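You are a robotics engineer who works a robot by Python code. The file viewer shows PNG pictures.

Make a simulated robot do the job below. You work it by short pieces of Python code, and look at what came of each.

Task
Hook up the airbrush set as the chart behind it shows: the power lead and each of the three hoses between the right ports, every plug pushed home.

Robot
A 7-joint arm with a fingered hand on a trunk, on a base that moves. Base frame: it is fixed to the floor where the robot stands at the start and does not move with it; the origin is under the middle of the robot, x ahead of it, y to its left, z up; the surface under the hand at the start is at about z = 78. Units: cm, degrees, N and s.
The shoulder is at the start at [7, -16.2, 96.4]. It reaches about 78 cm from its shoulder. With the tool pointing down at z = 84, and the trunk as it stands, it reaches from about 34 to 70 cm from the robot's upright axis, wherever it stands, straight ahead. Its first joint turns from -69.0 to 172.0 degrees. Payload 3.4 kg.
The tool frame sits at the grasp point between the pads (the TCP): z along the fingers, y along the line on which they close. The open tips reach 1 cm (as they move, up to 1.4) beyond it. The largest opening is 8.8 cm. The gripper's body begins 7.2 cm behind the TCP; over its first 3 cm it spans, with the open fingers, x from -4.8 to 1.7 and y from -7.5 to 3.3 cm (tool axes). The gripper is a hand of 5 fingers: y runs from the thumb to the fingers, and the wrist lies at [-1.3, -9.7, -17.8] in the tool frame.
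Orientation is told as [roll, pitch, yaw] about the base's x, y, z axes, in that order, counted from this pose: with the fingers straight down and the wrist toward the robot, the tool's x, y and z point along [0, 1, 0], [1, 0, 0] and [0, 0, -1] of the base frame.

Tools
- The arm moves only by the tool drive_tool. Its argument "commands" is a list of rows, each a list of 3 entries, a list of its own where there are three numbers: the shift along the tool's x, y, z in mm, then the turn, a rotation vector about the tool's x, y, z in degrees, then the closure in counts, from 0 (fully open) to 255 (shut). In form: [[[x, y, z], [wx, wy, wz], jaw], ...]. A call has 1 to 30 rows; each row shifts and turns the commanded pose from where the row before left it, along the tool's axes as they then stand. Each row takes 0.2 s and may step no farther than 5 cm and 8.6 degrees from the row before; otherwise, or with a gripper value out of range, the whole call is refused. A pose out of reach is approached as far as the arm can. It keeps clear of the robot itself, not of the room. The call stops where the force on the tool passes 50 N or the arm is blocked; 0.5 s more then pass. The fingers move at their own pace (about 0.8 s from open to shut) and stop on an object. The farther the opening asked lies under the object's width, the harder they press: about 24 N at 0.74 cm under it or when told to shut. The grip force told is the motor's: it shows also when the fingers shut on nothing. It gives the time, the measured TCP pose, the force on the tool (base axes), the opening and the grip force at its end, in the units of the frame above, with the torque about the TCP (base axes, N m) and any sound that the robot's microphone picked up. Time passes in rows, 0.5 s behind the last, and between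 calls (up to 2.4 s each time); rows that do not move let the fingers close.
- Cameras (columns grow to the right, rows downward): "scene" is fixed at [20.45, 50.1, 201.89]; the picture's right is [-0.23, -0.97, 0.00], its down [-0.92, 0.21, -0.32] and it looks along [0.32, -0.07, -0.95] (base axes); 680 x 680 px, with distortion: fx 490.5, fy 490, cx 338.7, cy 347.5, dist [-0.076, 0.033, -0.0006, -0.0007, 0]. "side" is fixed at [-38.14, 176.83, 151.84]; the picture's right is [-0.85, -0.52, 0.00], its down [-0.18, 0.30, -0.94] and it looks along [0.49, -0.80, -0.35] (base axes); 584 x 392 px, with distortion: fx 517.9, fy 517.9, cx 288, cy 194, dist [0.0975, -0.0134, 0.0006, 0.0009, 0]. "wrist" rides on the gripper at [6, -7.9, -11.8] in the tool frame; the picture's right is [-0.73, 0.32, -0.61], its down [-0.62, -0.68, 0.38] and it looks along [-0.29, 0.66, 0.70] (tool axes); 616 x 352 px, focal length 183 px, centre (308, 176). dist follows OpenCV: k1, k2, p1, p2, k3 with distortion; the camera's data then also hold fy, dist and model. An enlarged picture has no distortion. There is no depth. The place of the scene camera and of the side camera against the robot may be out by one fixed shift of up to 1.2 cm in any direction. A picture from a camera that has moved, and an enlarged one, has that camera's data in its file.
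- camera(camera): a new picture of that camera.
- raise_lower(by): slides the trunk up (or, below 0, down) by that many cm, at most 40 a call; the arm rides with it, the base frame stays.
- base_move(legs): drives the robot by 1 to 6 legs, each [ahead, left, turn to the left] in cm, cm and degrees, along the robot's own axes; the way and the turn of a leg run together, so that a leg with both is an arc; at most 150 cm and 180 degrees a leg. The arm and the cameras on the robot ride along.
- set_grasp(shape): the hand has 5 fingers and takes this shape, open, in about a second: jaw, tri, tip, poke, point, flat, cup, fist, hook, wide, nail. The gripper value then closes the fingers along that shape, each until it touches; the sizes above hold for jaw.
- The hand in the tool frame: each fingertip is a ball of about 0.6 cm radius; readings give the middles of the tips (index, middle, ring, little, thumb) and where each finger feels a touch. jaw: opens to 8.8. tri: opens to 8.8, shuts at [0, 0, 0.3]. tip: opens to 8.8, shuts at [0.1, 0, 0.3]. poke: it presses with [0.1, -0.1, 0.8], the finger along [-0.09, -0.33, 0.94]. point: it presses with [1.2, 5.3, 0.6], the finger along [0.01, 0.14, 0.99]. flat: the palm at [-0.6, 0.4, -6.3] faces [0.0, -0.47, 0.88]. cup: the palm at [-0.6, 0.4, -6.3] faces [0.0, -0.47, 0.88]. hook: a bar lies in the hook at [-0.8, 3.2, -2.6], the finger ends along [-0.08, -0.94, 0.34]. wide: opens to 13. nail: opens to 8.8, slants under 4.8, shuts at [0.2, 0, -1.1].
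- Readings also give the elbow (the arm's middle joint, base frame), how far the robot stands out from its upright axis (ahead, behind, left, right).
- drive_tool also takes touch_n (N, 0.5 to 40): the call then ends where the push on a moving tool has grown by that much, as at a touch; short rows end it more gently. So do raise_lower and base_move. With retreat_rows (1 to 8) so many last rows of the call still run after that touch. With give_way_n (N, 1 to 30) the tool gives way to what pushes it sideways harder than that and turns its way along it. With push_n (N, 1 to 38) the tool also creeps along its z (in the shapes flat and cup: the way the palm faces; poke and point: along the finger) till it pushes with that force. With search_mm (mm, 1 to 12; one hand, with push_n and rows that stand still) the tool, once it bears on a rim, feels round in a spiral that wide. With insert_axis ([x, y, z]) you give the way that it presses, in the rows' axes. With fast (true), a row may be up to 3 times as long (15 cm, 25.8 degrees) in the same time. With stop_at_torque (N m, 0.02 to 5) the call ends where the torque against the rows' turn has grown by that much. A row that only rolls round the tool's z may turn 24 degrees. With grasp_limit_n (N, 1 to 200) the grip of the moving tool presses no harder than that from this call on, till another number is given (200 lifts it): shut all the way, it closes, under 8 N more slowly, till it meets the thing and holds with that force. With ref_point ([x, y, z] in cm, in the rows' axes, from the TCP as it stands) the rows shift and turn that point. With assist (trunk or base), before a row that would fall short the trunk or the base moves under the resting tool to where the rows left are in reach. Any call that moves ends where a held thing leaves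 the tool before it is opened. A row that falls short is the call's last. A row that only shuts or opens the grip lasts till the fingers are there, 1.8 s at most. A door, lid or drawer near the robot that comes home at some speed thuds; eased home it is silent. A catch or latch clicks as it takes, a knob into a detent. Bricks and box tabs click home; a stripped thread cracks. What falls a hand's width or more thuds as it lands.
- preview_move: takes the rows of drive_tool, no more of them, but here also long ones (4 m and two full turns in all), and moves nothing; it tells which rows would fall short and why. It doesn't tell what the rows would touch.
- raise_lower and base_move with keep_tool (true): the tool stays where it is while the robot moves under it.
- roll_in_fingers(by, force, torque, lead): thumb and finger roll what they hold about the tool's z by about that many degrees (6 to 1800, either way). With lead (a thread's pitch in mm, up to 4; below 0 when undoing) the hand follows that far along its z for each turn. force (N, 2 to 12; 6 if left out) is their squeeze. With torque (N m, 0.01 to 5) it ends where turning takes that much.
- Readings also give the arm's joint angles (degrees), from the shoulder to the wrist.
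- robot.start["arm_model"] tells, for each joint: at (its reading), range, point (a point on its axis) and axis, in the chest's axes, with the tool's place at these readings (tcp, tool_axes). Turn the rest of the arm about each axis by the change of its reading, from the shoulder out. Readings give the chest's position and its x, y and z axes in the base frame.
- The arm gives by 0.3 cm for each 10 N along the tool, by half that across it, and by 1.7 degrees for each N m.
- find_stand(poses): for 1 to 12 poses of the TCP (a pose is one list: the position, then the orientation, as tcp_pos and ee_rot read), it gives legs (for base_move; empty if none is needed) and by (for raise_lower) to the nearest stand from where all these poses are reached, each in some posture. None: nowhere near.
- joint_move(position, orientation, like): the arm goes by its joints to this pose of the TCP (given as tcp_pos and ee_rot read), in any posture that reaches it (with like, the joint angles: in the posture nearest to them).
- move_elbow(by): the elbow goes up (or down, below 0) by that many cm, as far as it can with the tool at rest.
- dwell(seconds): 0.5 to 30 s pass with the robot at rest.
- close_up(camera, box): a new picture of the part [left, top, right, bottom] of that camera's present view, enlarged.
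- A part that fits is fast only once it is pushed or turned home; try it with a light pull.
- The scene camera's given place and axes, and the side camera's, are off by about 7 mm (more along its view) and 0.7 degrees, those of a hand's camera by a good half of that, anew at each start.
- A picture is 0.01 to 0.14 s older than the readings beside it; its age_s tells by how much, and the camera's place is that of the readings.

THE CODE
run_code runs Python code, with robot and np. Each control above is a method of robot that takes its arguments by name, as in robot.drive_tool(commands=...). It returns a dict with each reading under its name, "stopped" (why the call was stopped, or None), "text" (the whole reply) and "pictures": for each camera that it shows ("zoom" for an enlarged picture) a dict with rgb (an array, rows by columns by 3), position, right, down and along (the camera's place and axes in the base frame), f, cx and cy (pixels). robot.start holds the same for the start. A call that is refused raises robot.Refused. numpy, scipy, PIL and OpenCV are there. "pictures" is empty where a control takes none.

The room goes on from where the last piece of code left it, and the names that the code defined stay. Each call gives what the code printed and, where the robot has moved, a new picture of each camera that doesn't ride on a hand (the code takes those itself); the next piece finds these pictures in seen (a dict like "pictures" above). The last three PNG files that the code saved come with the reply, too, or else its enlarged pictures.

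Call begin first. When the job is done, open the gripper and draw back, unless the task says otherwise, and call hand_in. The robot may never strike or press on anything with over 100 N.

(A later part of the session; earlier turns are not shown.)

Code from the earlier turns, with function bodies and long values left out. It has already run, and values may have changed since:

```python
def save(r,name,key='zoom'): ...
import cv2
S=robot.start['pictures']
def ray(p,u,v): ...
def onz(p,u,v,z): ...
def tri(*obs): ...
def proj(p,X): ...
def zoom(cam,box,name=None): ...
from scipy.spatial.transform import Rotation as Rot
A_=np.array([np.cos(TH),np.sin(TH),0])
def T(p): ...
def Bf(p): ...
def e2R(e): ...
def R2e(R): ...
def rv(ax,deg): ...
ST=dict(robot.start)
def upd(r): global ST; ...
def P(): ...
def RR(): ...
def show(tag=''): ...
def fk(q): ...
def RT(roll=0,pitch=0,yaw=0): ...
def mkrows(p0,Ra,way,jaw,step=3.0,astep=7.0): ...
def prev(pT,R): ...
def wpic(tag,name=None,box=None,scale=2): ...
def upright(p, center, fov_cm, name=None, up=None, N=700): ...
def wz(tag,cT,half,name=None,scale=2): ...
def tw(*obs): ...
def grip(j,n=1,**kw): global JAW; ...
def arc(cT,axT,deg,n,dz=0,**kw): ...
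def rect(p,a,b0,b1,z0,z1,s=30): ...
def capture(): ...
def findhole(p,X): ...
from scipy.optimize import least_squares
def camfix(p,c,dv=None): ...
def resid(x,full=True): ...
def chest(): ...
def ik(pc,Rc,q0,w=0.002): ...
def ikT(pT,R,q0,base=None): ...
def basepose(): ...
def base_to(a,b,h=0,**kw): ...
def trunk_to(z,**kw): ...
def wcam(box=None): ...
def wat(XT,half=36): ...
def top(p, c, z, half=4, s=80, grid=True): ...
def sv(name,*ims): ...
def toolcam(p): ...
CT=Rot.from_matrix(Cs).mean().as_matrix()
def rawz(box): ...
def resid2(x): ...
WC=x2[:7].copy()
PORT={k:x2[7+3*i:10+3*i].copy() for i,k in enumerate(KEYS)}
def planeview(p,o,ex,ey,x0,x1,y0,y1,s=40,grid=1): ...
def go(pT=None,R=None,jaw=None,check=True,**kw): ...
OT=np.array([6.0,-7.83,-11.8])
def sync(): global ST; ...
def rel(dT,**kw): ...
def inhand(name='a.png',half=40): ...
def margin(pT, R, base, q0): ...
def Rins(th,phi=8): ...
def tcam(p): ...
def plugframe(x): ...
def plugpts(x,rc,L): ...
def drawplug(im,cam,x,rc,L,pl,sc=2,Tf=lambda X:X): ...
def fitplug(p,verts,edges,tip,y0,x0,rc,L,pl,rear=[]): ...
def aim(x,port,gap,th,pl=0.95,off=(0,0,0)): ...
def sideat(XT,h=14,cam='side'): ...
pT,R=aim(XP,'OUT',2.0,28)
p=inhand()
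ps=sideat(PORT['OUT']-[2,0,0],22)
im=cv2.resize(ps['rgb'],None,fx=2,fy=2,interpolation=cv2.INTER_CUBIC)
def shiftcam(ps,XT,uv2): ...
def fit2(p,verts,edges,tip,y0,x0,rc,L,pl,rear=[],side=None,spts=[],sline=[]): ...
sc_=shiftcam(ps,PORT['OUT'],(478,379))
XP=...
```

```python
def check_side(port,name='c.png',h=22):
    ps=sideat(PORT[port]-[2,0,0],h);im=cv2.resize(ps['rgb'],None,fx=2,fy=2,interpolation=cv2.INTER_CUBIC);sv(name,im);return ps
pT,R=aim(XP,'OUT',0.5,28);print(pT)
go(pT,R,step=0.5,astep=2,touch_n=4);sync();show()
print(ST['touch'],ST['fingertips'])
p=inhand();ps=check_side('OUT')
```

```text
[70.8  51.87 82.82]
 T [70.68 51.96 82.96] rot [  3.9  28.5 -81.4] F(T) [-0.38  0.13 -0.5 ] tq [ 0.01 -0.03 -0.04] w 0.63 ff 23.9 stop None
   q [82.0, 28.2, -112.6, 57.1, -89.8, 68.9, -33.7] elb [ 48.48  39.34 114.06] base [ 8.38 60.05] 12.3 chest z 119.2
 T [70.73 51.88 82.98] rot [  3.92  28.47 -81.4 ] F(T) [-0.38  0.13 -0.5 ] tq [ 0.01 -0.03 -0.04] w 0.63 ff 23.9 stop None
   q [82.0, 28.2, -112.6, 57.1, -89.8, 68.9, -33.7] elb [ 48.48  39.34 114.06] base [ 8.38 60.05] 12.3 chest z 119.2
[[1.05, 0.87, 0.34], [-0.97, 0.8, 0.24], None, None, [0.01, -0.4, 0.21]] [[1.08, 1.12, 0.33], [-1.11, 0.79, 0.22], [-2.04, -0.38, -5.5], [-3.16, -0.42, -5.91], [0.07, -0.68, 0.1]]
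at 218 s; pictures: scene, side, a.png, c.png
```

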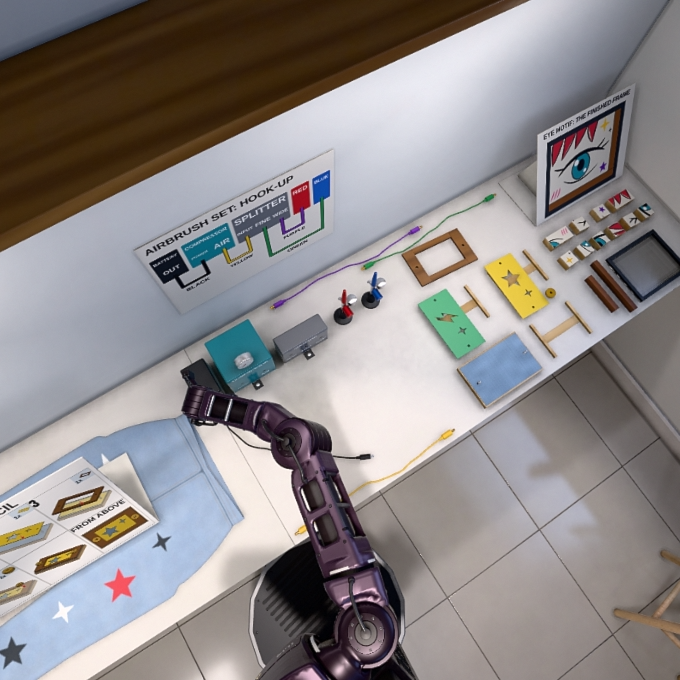

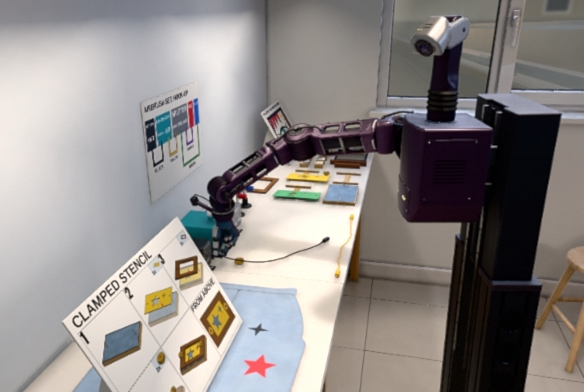

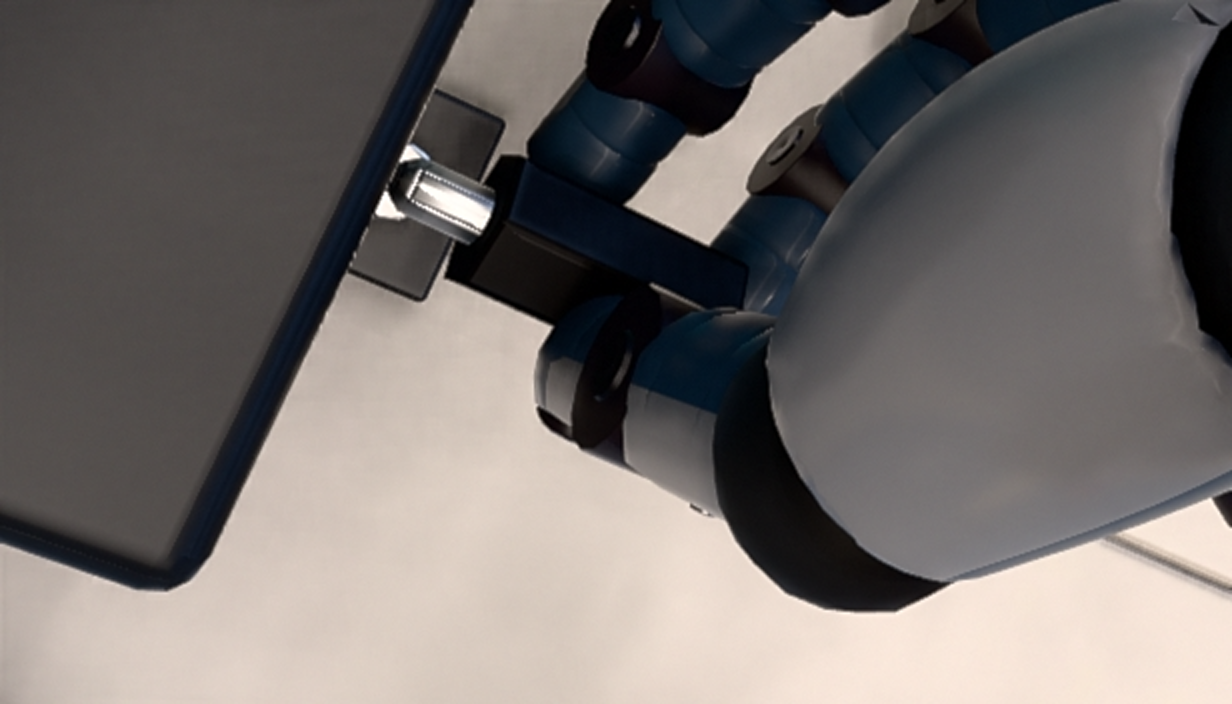

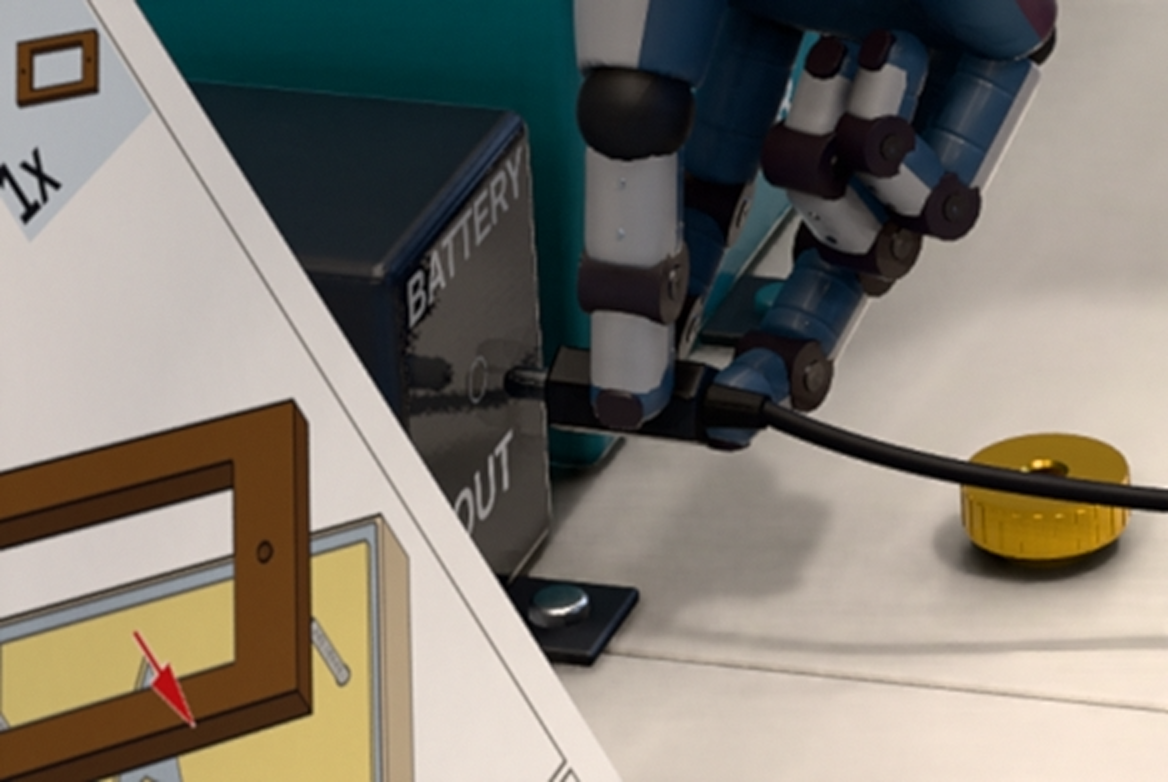

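```python
def extra():
    for l in ST['text'].split('\n'):
        if not l.startswith(('clock','tcp_pos','ee_rot','contact_force','wrist_torque','grip_width','finger_force','shape','joint','elbow','trunk','robot x','stands','chest')): print('  ',l)
a0=T(P())[0]
rel([1.35,0,0],step=0.1,touch_n=6,hold=2);extra();print('adv',T(P())[0]-a0)
p=inhand();ps=check_side('OUT')
```

```text
T [71.5  51.86 83.01] rot [  3.7  28.5 -81.5] F(T) [-2.63 -0.26 -1.  ] tq [ 0.    0.   -0.02] w 0.64 ff 24.1 stop stopped in row 14: the force on the tool changed by as much as was asked; the commanded pose now lies on the row's line, as far along as the tool got
   q [81.2, 26.3, -111.9, 52.3, -88.8, 69.4, -36.8] elb [ 48.48  40.35 113.65] base [ 8.38 60.05] 12.3 chest z 119.2
   fingertips: [[1.01, 1.11, 0.37], [-1.15, 0.99, 0.19], [-2.04, -0.38, -5.5], [-3.16, -0.42, -5.91], [0.07, -0.68, 0.1]]
   touch: [[0.96, 0.76, 0.35], [-0.98, 0.81, 0.23], -, -, [0.05, -0.35, 0.16]]
   stopped in row 14: the force on the tool changed by as much as was asked; the commanded pose now lies on the row's line, as far along as the tool got
adv 0.7686952058715661
at 221 s; pictures: scene, side, a.png, c.png
```

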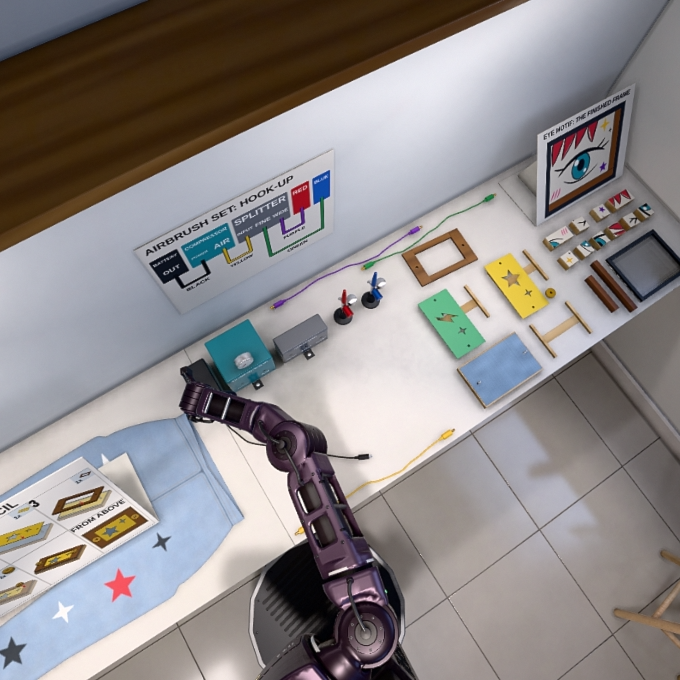

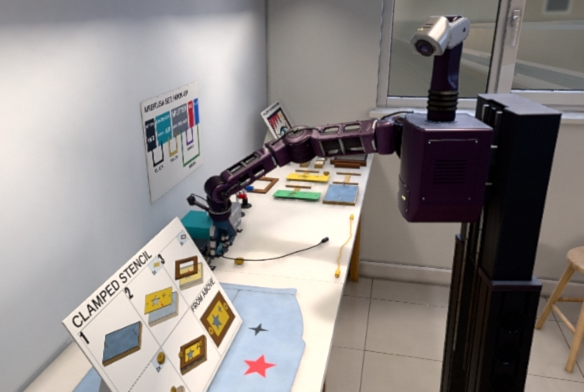

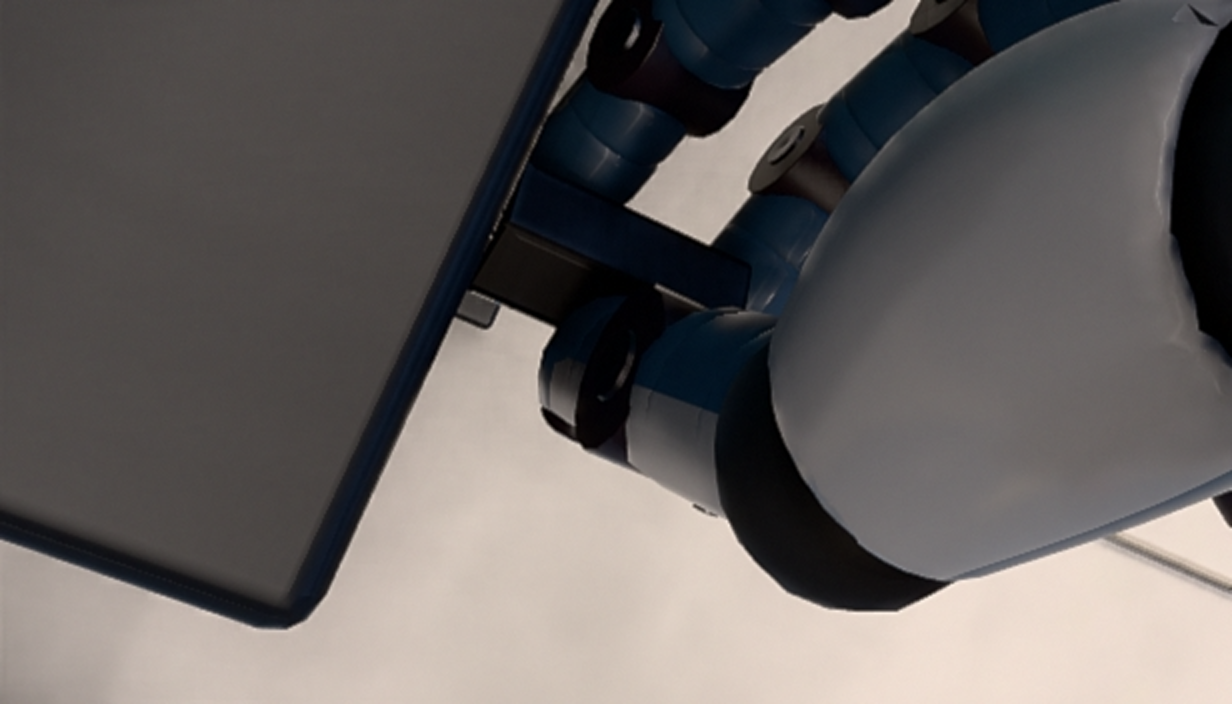

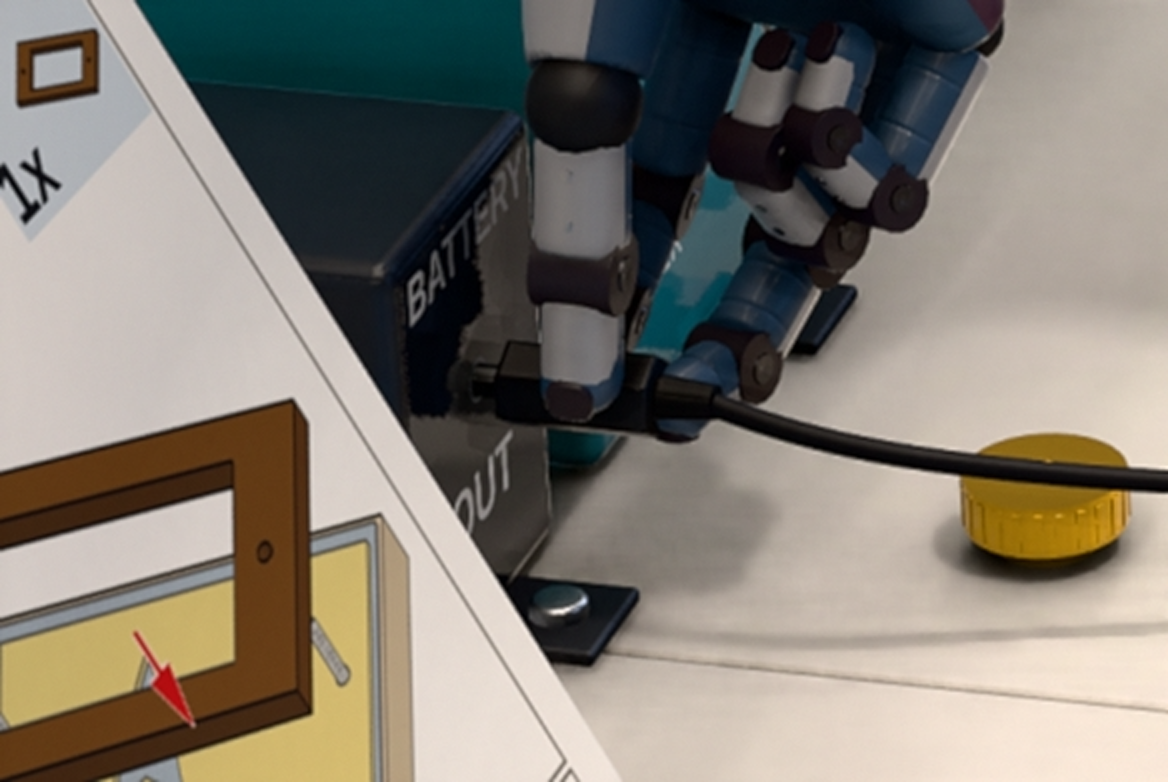

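```python
rel([1.1,0,-0.03],step=0.1,touch_n=14,hold=3);extra();print('adv',T(P())[0]-a0)
p=inhand();ps=check_side('OUT')
```

```text
T [72.36 51.76 82.72] rot [  3.5  28.3 -81.5] F(T) [-11.43  -1.56  -0.9 ] tq [ 0.    0.1  -0.02] w 0.66 ff 23.6 stop None
   q [80.1, 23.9, -111.1, 46.2, -87.5, 70.1, -40.6] elb [ 48.26  41.67 112.99] base [ 8.38 60.05] 12.3 chest z 119.17
   mean force: [-10.59, -5.73, -0.6]
   fingertips: [[1.01, 1.11, 0.37], [-1.07, 0.96, 0.31], [-2.04, -0.38, -5.5], [-3.16, -0.42, -5.91], [-0.17, -0.58, 0.09]]
   touch: [[0.98, 0.77, 0.33], [-1.13, 0.97, 0.29], -, -, [-0.16, -0.32, 0.1]]
   heard: snap
adv 1.634243944477845
at 224 s; pictures: scene, side, a.png, c.png
```

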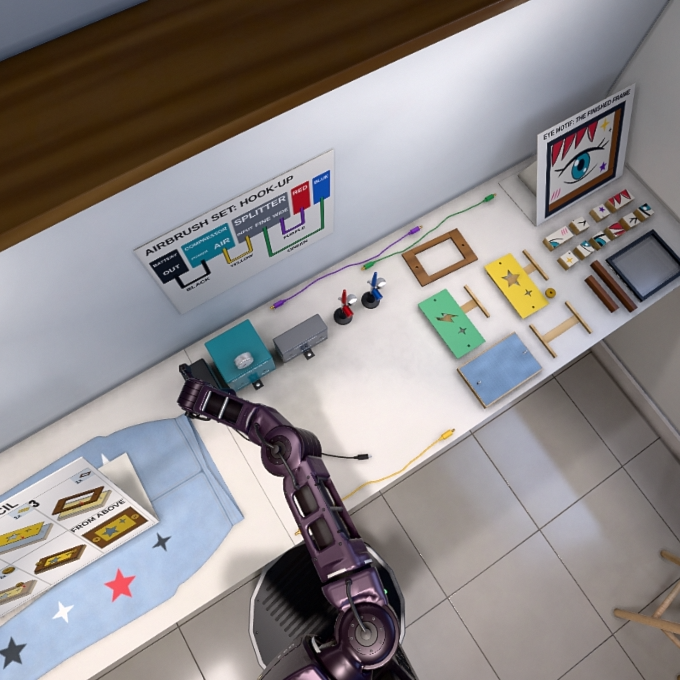

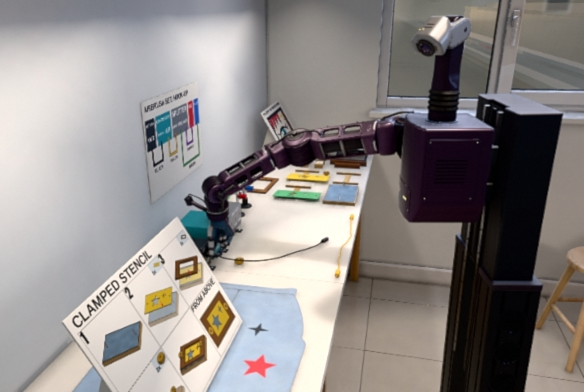

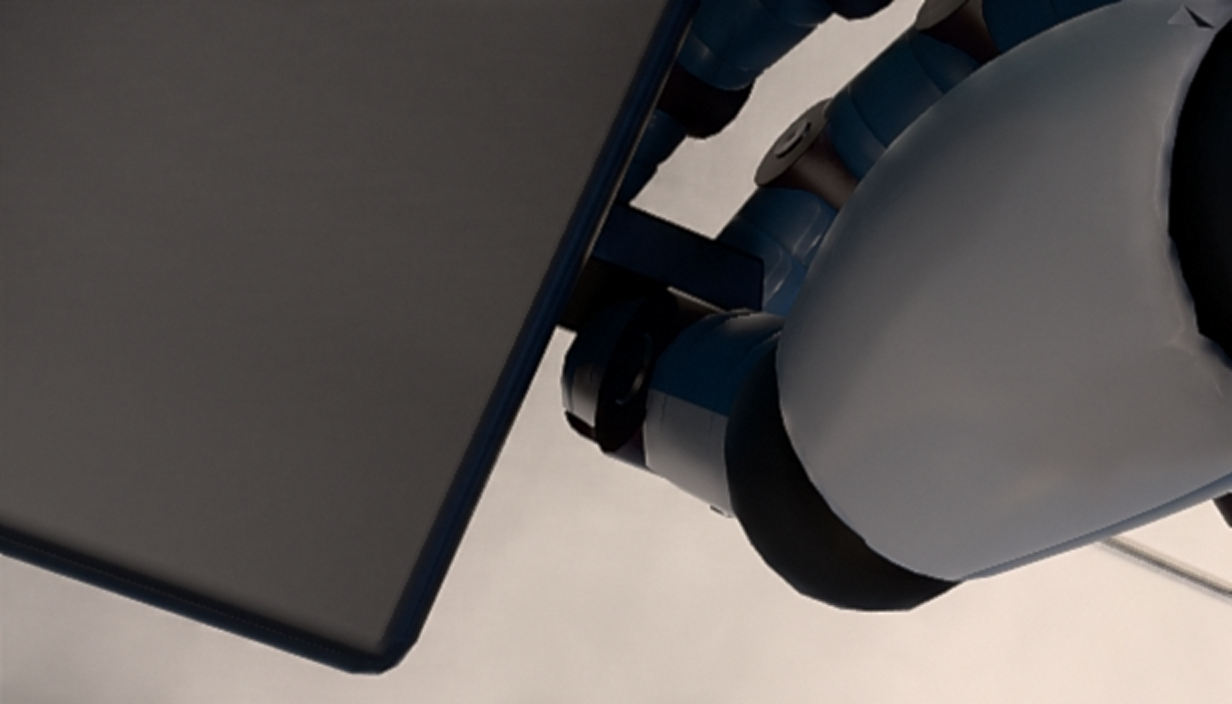

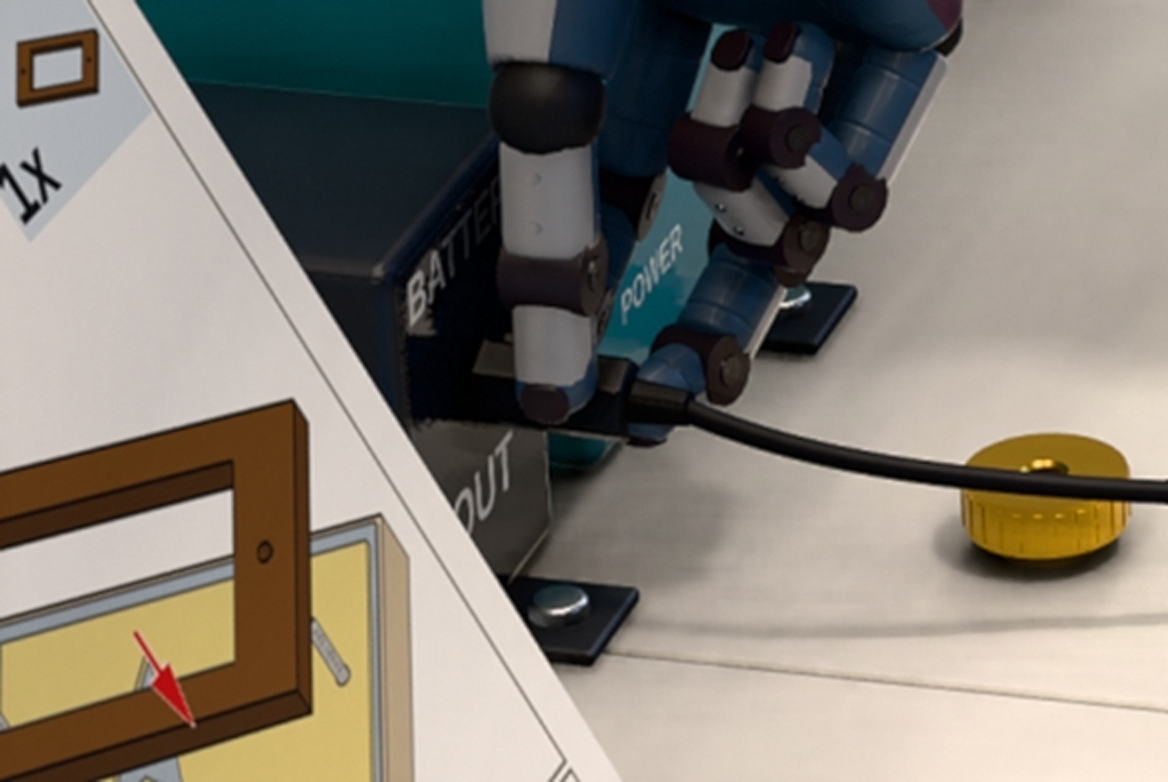

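```python
rel([-0.3,0,0],step=0.1,hold=3);extra()
grip(205);grip(175)
def toolrel(dt,**kw): return rel(T(RR()@np.array(dt,float)),**kw)
rel([-0.4,0,0],step=0.2)
toolrel([0,0,-4],step=0.7,touch_n=4)
rel([-4,0,4],step=1.5)
ps=check_side('OUT')
```

```text
T [72.32 51.79 82.72] rot [  3.7  28.3 -81.5] F(T) [-7.08 -2.43  0.1 ] tq [-0.01  0.08 -0.06] w 0.66 ff 23.4 stop None
   q [80.3, 24.4, -111.3, 47.5, -87.9, 69.8, -39.7] elb [ 48.72  41.42 113.5 ] base [ 8.38 60.05] 12.3 chest z 119.26
   mean force: [-5.78, -4.35, 0.1]
   fingertips: [[1.01, 1.11, 0.37], [-1.07, 0.96, 0.31], [-2.04, -0.38, -5.5], [-3.16, -0.42, -5.91], [-0.17, -0.58, 0.09]]
   touch: [[0.97, 0.84, 0.31], [-1.11, 1.0, 0.29], -, -, [-0.1, -0.24, 0.06]]
 T [72.34 51.94 82.8 ] rot [  3.7  28.3 -81.7] F(T) [-0.82  0.07  0.3 ] tq [0.   0.01 0.01] w 1.65 ff 0.0 stop None
   q [80.4, 24.6, -111.2, 47.7, -87.9, 69.8, -39.6] elb [ 48.66  41.54 113.29] base [ 8.38 60.05] 12.3 chest z 119.26
   mean force: [-5.04, -2.08, 0.89]
   fingertips: [[0.58, 1.47, 0.42], [-0.67, 1.7, 0.4], [-2.12, -0.54, -4.68], [-2.99, -0.72, -5.32], [-0.06, -1.58, 0.35]]
 T [72.31 51.97 82.82] rot [  3.7  28.3 -81.7] F(T) [0.03 0.09 0.  ] tq [-0.03  0.01 -0.01] w 2.46 ff 0.0 stop None
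   q [80.4, 24.7, -111.3, 48.0, -88.0, 69.8, -39.4] elb [ 48.66  41.54 113.29] base [ 8.38 60.05] 12.3 chest z 119.26
   mean force: [-0.01, 0.23, 0.1]
   fingertips: [[0.67, 2.02, 0.43], [-0.75, 2.02, 0.3], [-2.12, -0.54, -4.68], [-3.12, -0.71, -5.19], [-0.12, -2.0, 0.34]]
 T [72.07 51.99 82.9 ] rot [  3.7  28.4 -81.5] F(T) [-0.41  0.04 -0.5 ] tq [ 0.02 -0.03  0.01] w 2.47 ff 0.1 stop None
   q [80.7, 25.2, -111.5, 49.5, -88.3, 69.7, -38.5] elb [ 48.61  41.1  113.7 ] base [ 8.37 60.06] 12.3 chest z 119.26
 T [71.4  50.   86.36] rot [  3.7  28.4 -81.5] F(T) [-0.12  0.25 -0.6 ] tq [-0.01  0.    0.  ] w 2.47 ff 0.1 stop None
   q [87.7, 31.0, -115.1, 59.4, -86.2, 71.3, -35.9] elb [ 48.33  37.98 116.41] base [ 8.38 60.05] 12.3 chest z 118.75
 T [67.41 50.15 90.46] rot [  3.8  28.4 -81.5] F(T) [-0.19  0.38  0.  ] tq [-0.01  0.   -0.01] w 2.47 ff 0.1 stop None
   q [94.6, 38.1, -118.1, 78.6, -88.2, 72.4, -25.0] elb [ 47.49  34.33 120.7 ] base [ 8.37 60.06] 12.3 chest z 120.11
at 232 s; pictures: scene, side, c.png
```

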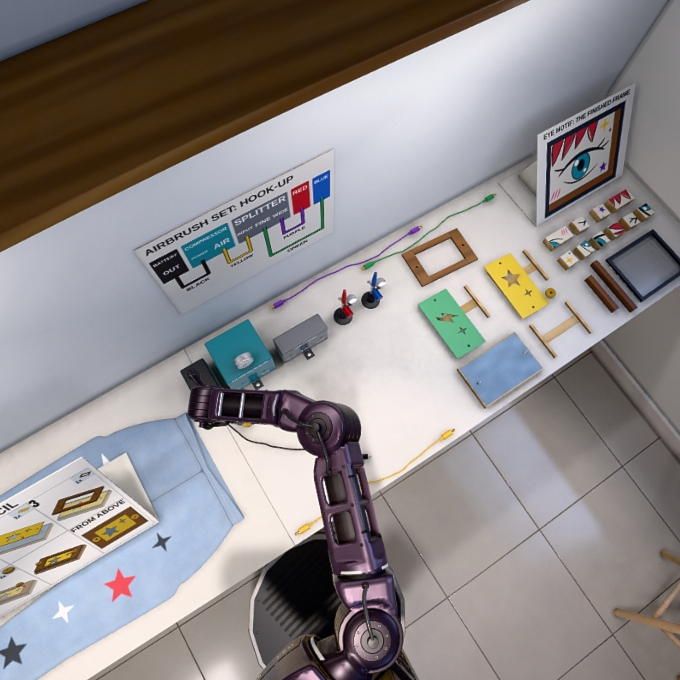

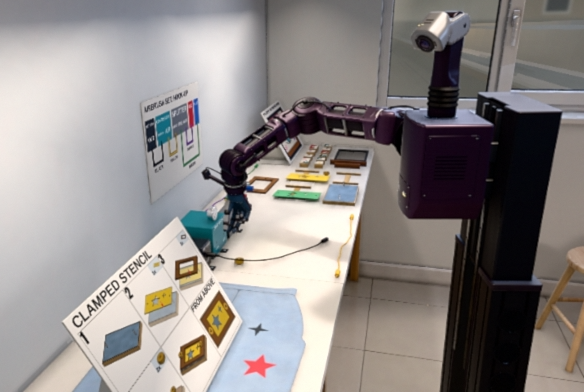

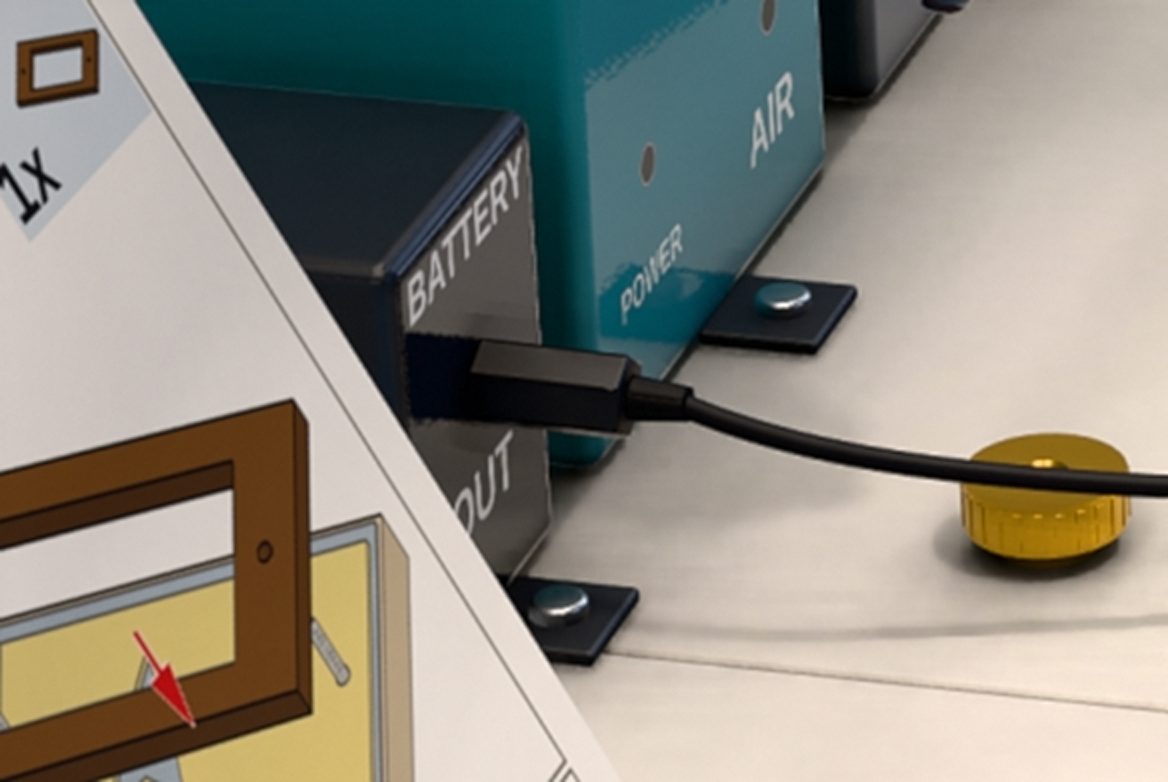

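```python
print(T(onz(S['scene'],362,457,78.6)))
for base in [(0,28,0,118),(0,40,0,118),(4,35,0,122),(0,35,20,122),(-3,30,12,122),(2,45,12,122),(4,25,12,122),(6,40,0,125)]:
    print(base,*margin([44,28,79],RT(8,0,148),base,np.array([80,25,-105,75,-60,70,85.])))
```

```text
[44.   28.65 78.6 ]
(0, 28, 0, 118) [  79.59    3.8  -126.23   51.64  -37.95   74.65   64.79] 0.02 6.4
(0, 40, 0, 118) [  82.56   20.   -129.04   61.26  -40.92   74.71   56.71] 0.02 6.3
(4, 35, 0, 122) [  74.93   18.28 -121.67   66.91  -50.67   68.49   66.82] 0.01 12.5
(0, 35, 20, 122) [  72.43   43.05 -116.85   72.17  -51.71   66.99   65.6 ] 0.01 14.0
(-3, 30, 12, 122) [  73.89   17.75 -124.3    47.08  -39.2    74.32   58.56] 0.02 6.7
(2, 45, 12, 122) [  74.63   45.12 -121.7    72.23  -52.35   69.77   56.41] 0.01 11.2
(4, 25, 12, 122) [  71.75   21.76 -114.75   70.34  -54.39   64.14   78.8 ] 0.0 16.9
(6, 40, 0, 125) [  70.39   25.43 -120.08   69.1   -56.12   67.27   63.46] 0.01 13.7
at 232 s; pictures: none, as the robot has not moved
```

```python
def Rp_(yaw,phi=8,th=0): return RT(phi,th,yaw)
def dirv(yaw): a=np.radians(yaw+90);return np.array([np.cos(a),np.sin(a),0])
go([60,50,94],RT(8,28,-120))
base_to(5,34,12)
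trunk_to(122)
go([50,28,92],RT(8,20,190))
go(np.array([43.6,28.2,83.5])-3*dirv(148),Rp_(148))
p=wat([43.6,28.2,78.6],40);sv('b.png',top(p,[43.6,28.2],78.63,half=3.5,s=100))
```

```text
T [59.95 49.88 93.84] rot [   8.1   27.9 -101.2] F(T) [-0.03 -0.09  0.2 ] tq [-0.05 -0.   -0.02] w 2.47 ff 0.0 stop None
   q [109.4, 42.2, -128.4, 104.7, -87.0, 73.0, 14.3] elb [ 45.21  31.68 125.47] base [ 8.38 60.05] 12.3 chest z 119.12
base T [56.74 23.77 93.98] rot [   8.1   28.  -101. ] F(T) [-0.63  0.01 -0.2 ] tq [ 0.   -0.02  0.  ] w 2.47 ff 0.0 stop None
   q [109.4, 42.4, -128.3, 104.8, -86.9, 72.9, 14.2] elb [ 42.03   5.7  125.5 ] base [ 4.61 33.59] 12.4 chest z 119.06
trunk T [56.68 23.77 96.86] rot [   8.1   28.  -101. ] F(T) [ 0.03  0.09 -0.6 ] tq [ 0.    0.01 -0.04] w 2.47 ff 0.0 stop None
   q [109.7, 42.3, -128.6, 104.9, -86.7, 72.8, 14.2] elb [ 42.01   5.85 128.29] base [ 4.6  33.58] 12.4 chest z 121.82
 T [50.13 28.09 92.05] rot [   8.1   20.3 -151.2] F(T) [ 0.12 -0.57  0.9 ] tq [0.02 0.02 0.02] w 2.47 ff 0.0 stop None
   q [101.6, 31.4, -127.1, 101.1, -71.4, 71.2, 65.4] elb [ 44.6   11.26 125.31] base [ 4.6  33.58] 12.4 chest z 121.63
 T [45.12 30.72 83.58] rot [  8.3  -0.2 167.1] F(T) [-0.57  0.2   0.1 ] tq [ 0.   -0.02 -0.01] w 2.47 ff 0.0 stop None
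   q [82.3, 32.7, -121.7, 84.1, -50.3, 63.4, 77.9] elb [ 44.2   10.84 116.66] base [ 4.6  33.58] 12.4 chest z 121.64
at 242 s; pictures: scene, side, b.png
```

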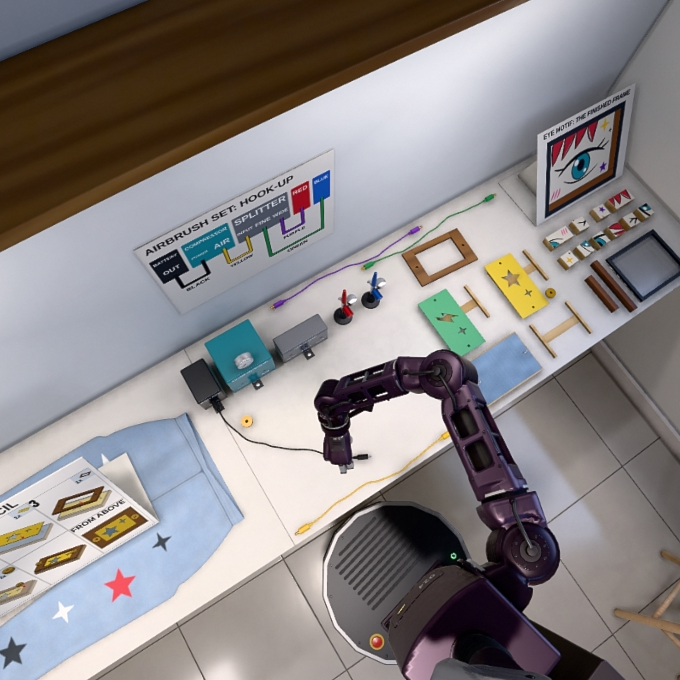

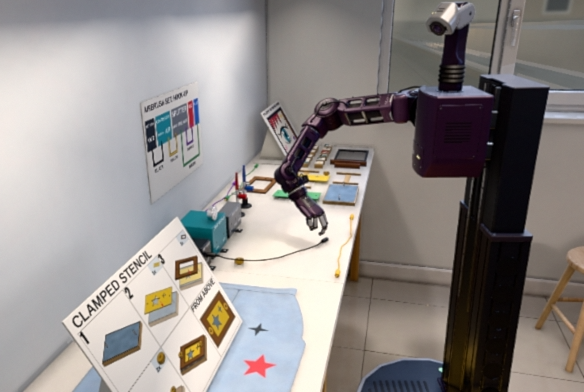

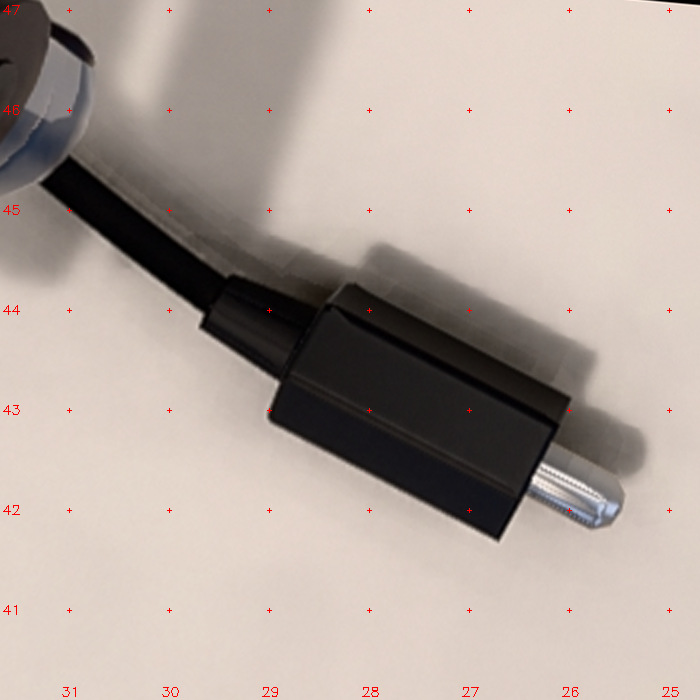

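```python
def px2T(c,half,s,x,y): return np.array([c[0]+half-y/s,c[1]+half-x/s])
def plugfrom(c,front,rear,half=3.5,s=100):
    f,r_=px2T(c,half,s,*front),px2T(c,half,s,*rear);d=f-r_;yaw=np.degrees(np.arctan2(d[1],d[0]))-90;print('front',f,'yaw',yaw,'len',np.linalg.norm(d));return f,yaw
def descend(f,yaw,back=1.5,phi=8,th=0,zend=79.0):
    g=np.array([f[0],f[1],0])-back*dirv(yaw);R=Rp_(yaw,phi,th)
    sync();go(g+[0,0,81],R,jaw=178,step=1.2,astep=4)
    sync();go(g+[0,0,79.4],R,step=0.4,touch_n=4)
    sync();go(g+[0,0,zend],R,step=0.1,touch_n=3,check=False)
    p=wat(g+[0,0,78.6],40);sv('b.png',top(p,g,78.63,half=3.5,s=100));return g
def close(lim=15):
    grip(200,grasp_limit_n=lim);grip(215);grip(255,3)
f,yaw=plugfrom([43.6,28.2],(535,470),(312,352))
g=descend(f,yaw)
```

```text
front [42.4  26.35] yaw -207.88546477116975 len 2.5229546171106576
 T [42.96 27.65 80.94] rot [  7.7  -0.1 171.1] F(T) [ 0.32  0.31 -0.3 ] tq [-0.02 -0.02 -0.02] w 2.57 ff 0.2 stop None
   q [80.0, 35.9, -124.0, 87.9, -54.5, 60.9, 74.4] elb [ 43.62   8.94 115.37] base [ 4.6  33.58] 12.4 chest z 121.63
 T [43.12 27.93 79.44] rot [  7.8  -0.1 171.1] F(T) [-0.64 -0.63  1.1 ] tq [ 0.02 -0.03  0.  ] w 2.57 ff 0.0 stop None
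   q [77.6, 34.5, -123.7, 84.6, -54.4, 60.6, 72.7] elb [ 43.66   9.66 114.16] base [ 4.6  33.58] 12.4 chest z 121.63
 T [42.7  27.75 79.1 ] rot [  8.4  -0.2 171. ] F(T) [-0.85  0.61  3.  ] tq [0.07 0.06 0.01] w 2.56 ff 0.1 stop None
   q [77.2, 34.2, -123.8, 84.1, -54.4, 60.7, 72.7] elb [ 43.34   9.51 114.1 ] base [ 4.6  33.58] 12.4 chest z 121.64
at 246 s; pictures: scene, side, b.png
```

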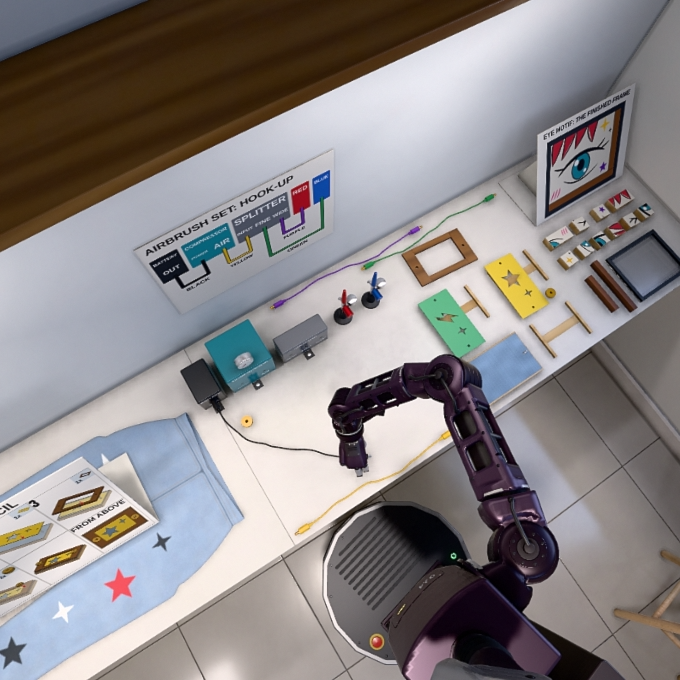

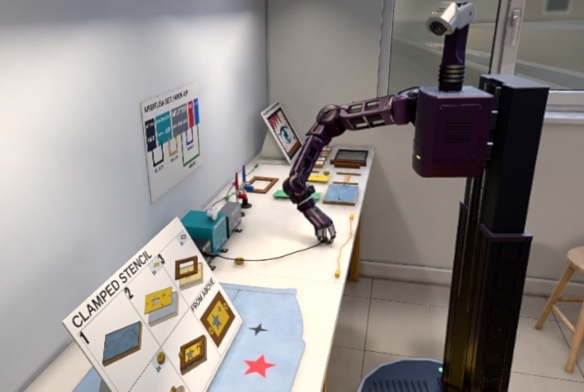

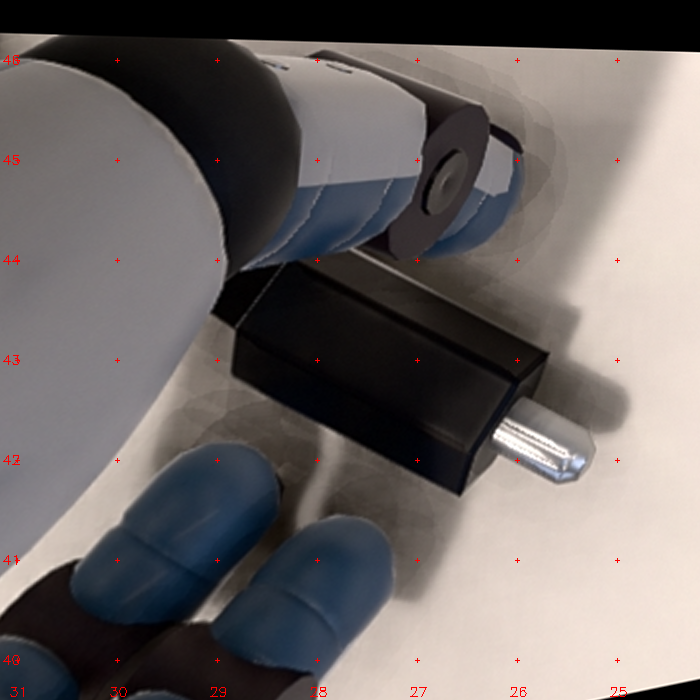

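```python
rel([0.05,-0.03,0.06],step=0.1)
close(15)
rel([0.5,0.5,5],step=0.8);extra()
p=inhand()
```

```text
T [42.72 27.73 79.1 ] rot [  8.1  -0.3 171.2] F(T) [-0.65  1.18  1.3 ] tq [ 0.06  0.05 -0.02] w 2.56 ff 0.1 stop None
   q [77.1, 34.2, -123.7, 84.1, -54.3, 60.8, 72.6] elb [ 43.34   9.51 114.1 ] base [ 4.6  33.58] 12.4 chest z 121.64
 T [42.83 27.82 79.13] rot [  8.3  -0.1 171.1] F(T) [-0.62  0.95  2.7 ] tq [-0.01  0.03 -0.01] w 1.59 ff 2.0 stop None
   q [77.2, 34.2, -123.8, 84.0, -54.4, 60.8, 72.6] elb [ 43.34   9.51 114.1 ] base [ 4.6  33.58] 12.4 chest z 121.64
   mean force: [-0.21, 0.21, 1.64]
   fingertips: [[0.68, 1.21, 0.31], [-0.76, 1.41, 0.37], [-2.1, -0.65, -5.14], [-2.96, -0.64, -5.64], [0.07, -0.96, 0.03]]
   touch: [[0.71, 0.86, 0.49], [-0.78, 0.96, 0.4], -, -, [0.06, -0.58, 0.4]]
 T [42.82 27.82 79.13] rot [  8.3  -0.1 171.1] F(T) [-0.34  0.54  1.8 ] tq [-0.02 -0.02 -0.02] w 1.67 ff 4.4 stop None
   q [77.2, 34.2, -123.8, 84.1, -54.4, 60.8, 72.6] elb [ 43.34   9.51 114.1 ] base [ 4.6  33.58] 12.4 chest z 121.63
   mean force: [-1.16, -0.3, 2.04]
   fingertips: [[0.68, 1.21, 0.31], [-0.83, 1.29, 0.26], [-2.14, -0.52, -5.18], [-3.1, -0.56, -5.55], [0.07, -0.96, 0.03]]
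   touch: [[0.66, 0.72, 0.47], [-0.79, 0.85, 0.36], -, -, [0.07, -0.6, 0.41]]
 T [42.83 27.82 79.13] rot [  8.3  -0.1 171.1] F(T) [-1.04  0.67  2.6 ] tq [ 0.02  0.03 -0.03] w 1.61 ff 5.1 stop None
   q [77.2, 34.2, -123.8, 84.1, -54.4, 60.8, 72.6] elb [ 43.56   9.88 114.18] base [ 4.6  33.58] 12.4 chest z 121.63
   mean force: [-0.58, 0.12, 2.02]
   fingertips: [[0.68, 1.21, 0.31], [-0.88, 1.29, 0.28], [-2.16, -0.51, -5.11], [-3.07, -0.57, -5.47], [0.07, -0.96, 0.03]]
   touch: [[0.66, 0.72, 0.49], [-0.82, 0.94, 0.41], -, -, [0.0, -0.58, 0.39]]
 T [43.12 27.74 80.28] rot [  8.3  -0.2 171.2] F(T) [0.35 0.09 0.4 ] tq [-0.01 -0.03  0.03] w 0.35 ff 0.0 stop stopped in row 4: the held thing left the tool; the commanded pose is now the measured one
   q [78.7, 35.0, -123.5, 85.7, -54.3, 61.6, 73.7] elb [ 43.69   9.52 114.79] base [ 4.6  33.58] 12.4 chest z 121.63
   fingertips: [[0.7, 0.77, 0.3], [-0.8, 0.84, 0.25], [-2.13, -0.54, -4.72], [-3.06, -0.7, -5.25], [0.02, -0.76, 0.12]]
   stopped in row 4: the held thing left the tool; the commanded pose is now the measured one
at 249 s; pictures: scene, side, a.png
```

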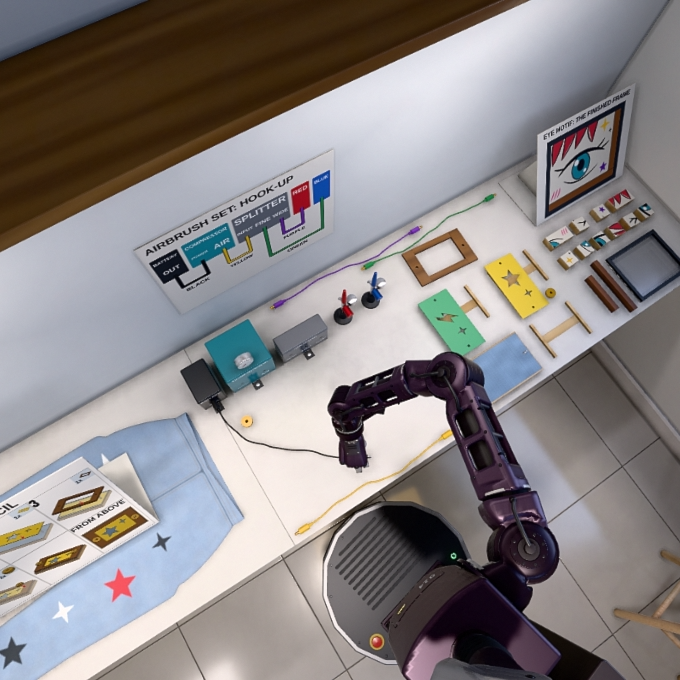

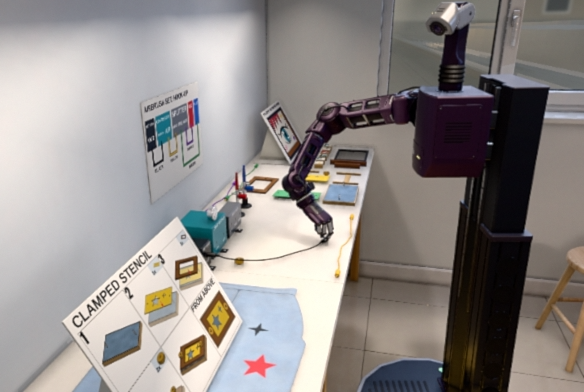

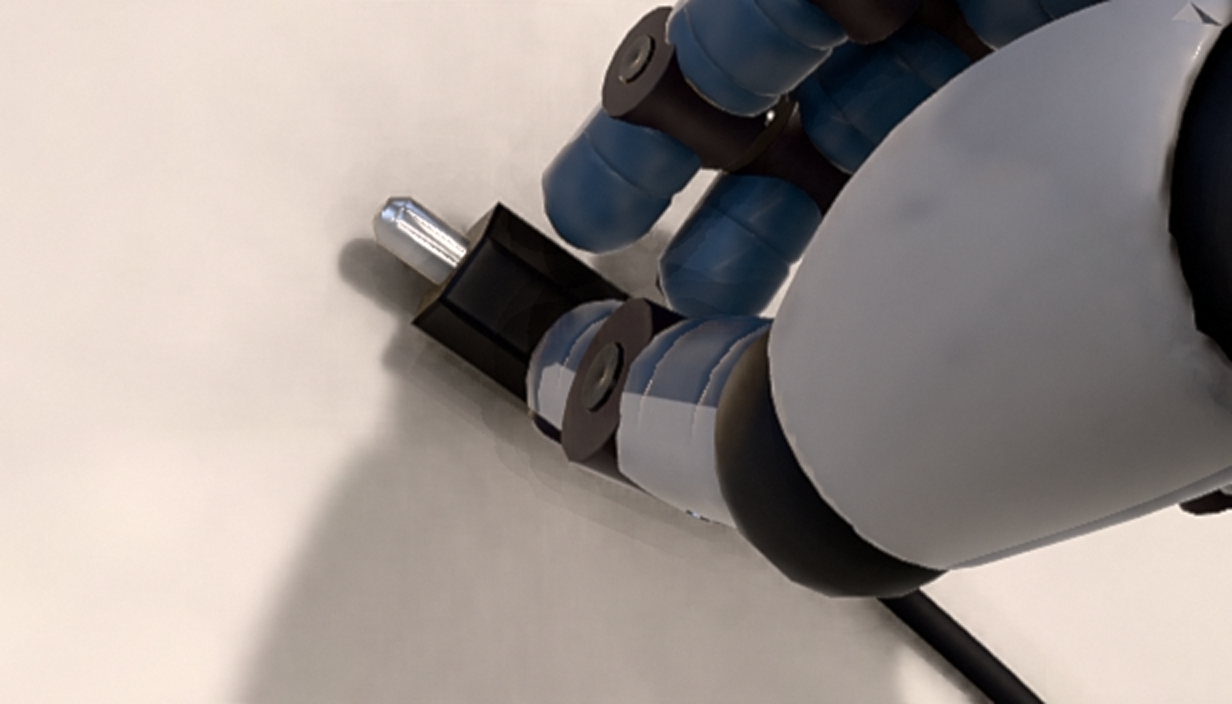

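```python
grip(170)
go(np.array([43.1,27.7,83.5])-3*dirv(152),Rp_(152,5))
c=[43,27.6];p=wat(c+[78.6],36);sv('b.png',top(p,c,78.63,half=3.5,s=100))
ps=sideat([43,27.6,79],12);sv('c.png',cv2.resize(ps['rgb'],None,fx=2,fy=2,interpolation=cv2.INTER_CUBIC))
```

```text
T [42.97 27.79 80.38] rot [  8.3  -0.1 171.1] F(T) [-0.2  -0.88  0.2 ] tq [0.   0.01 0.01] w 2.69 ff 0.0 stop None
   q [78.9, 35.1, -123.6, 86.0, -54.4, 61.5, 73.8] elb [ 43.5    9.37 115.04] base [ 4.6  33.58] 12.4 chest z 121.63
   mean force: [0.11, 0.06, 0.03]
   fingertips: [[0.75, 1.99, 0.31], [-0.83, 2.1, 0.43], [-2.13, -0.54, -4.72], [-3.06, -0.7, -5.25], [-0.05, -2.12, 0.19]]
 T [44.38 30.22 83.63] rot [  5.1   0.1 171.2] F(T) [-0.16 -0.16 -0.3 ] tq [0.   0.   0.01] w 2.7 ff 0.0 stop None
   q [82.3, 34.8, -121.0, 87.8, -53.2, 62.3, 75.2] elb [ 44.17   9.69 116.14] base [ 4.6  33.58] 12.4 chest z 121.63
at 251 s; pictures: scene, side, b.png, c.png
```

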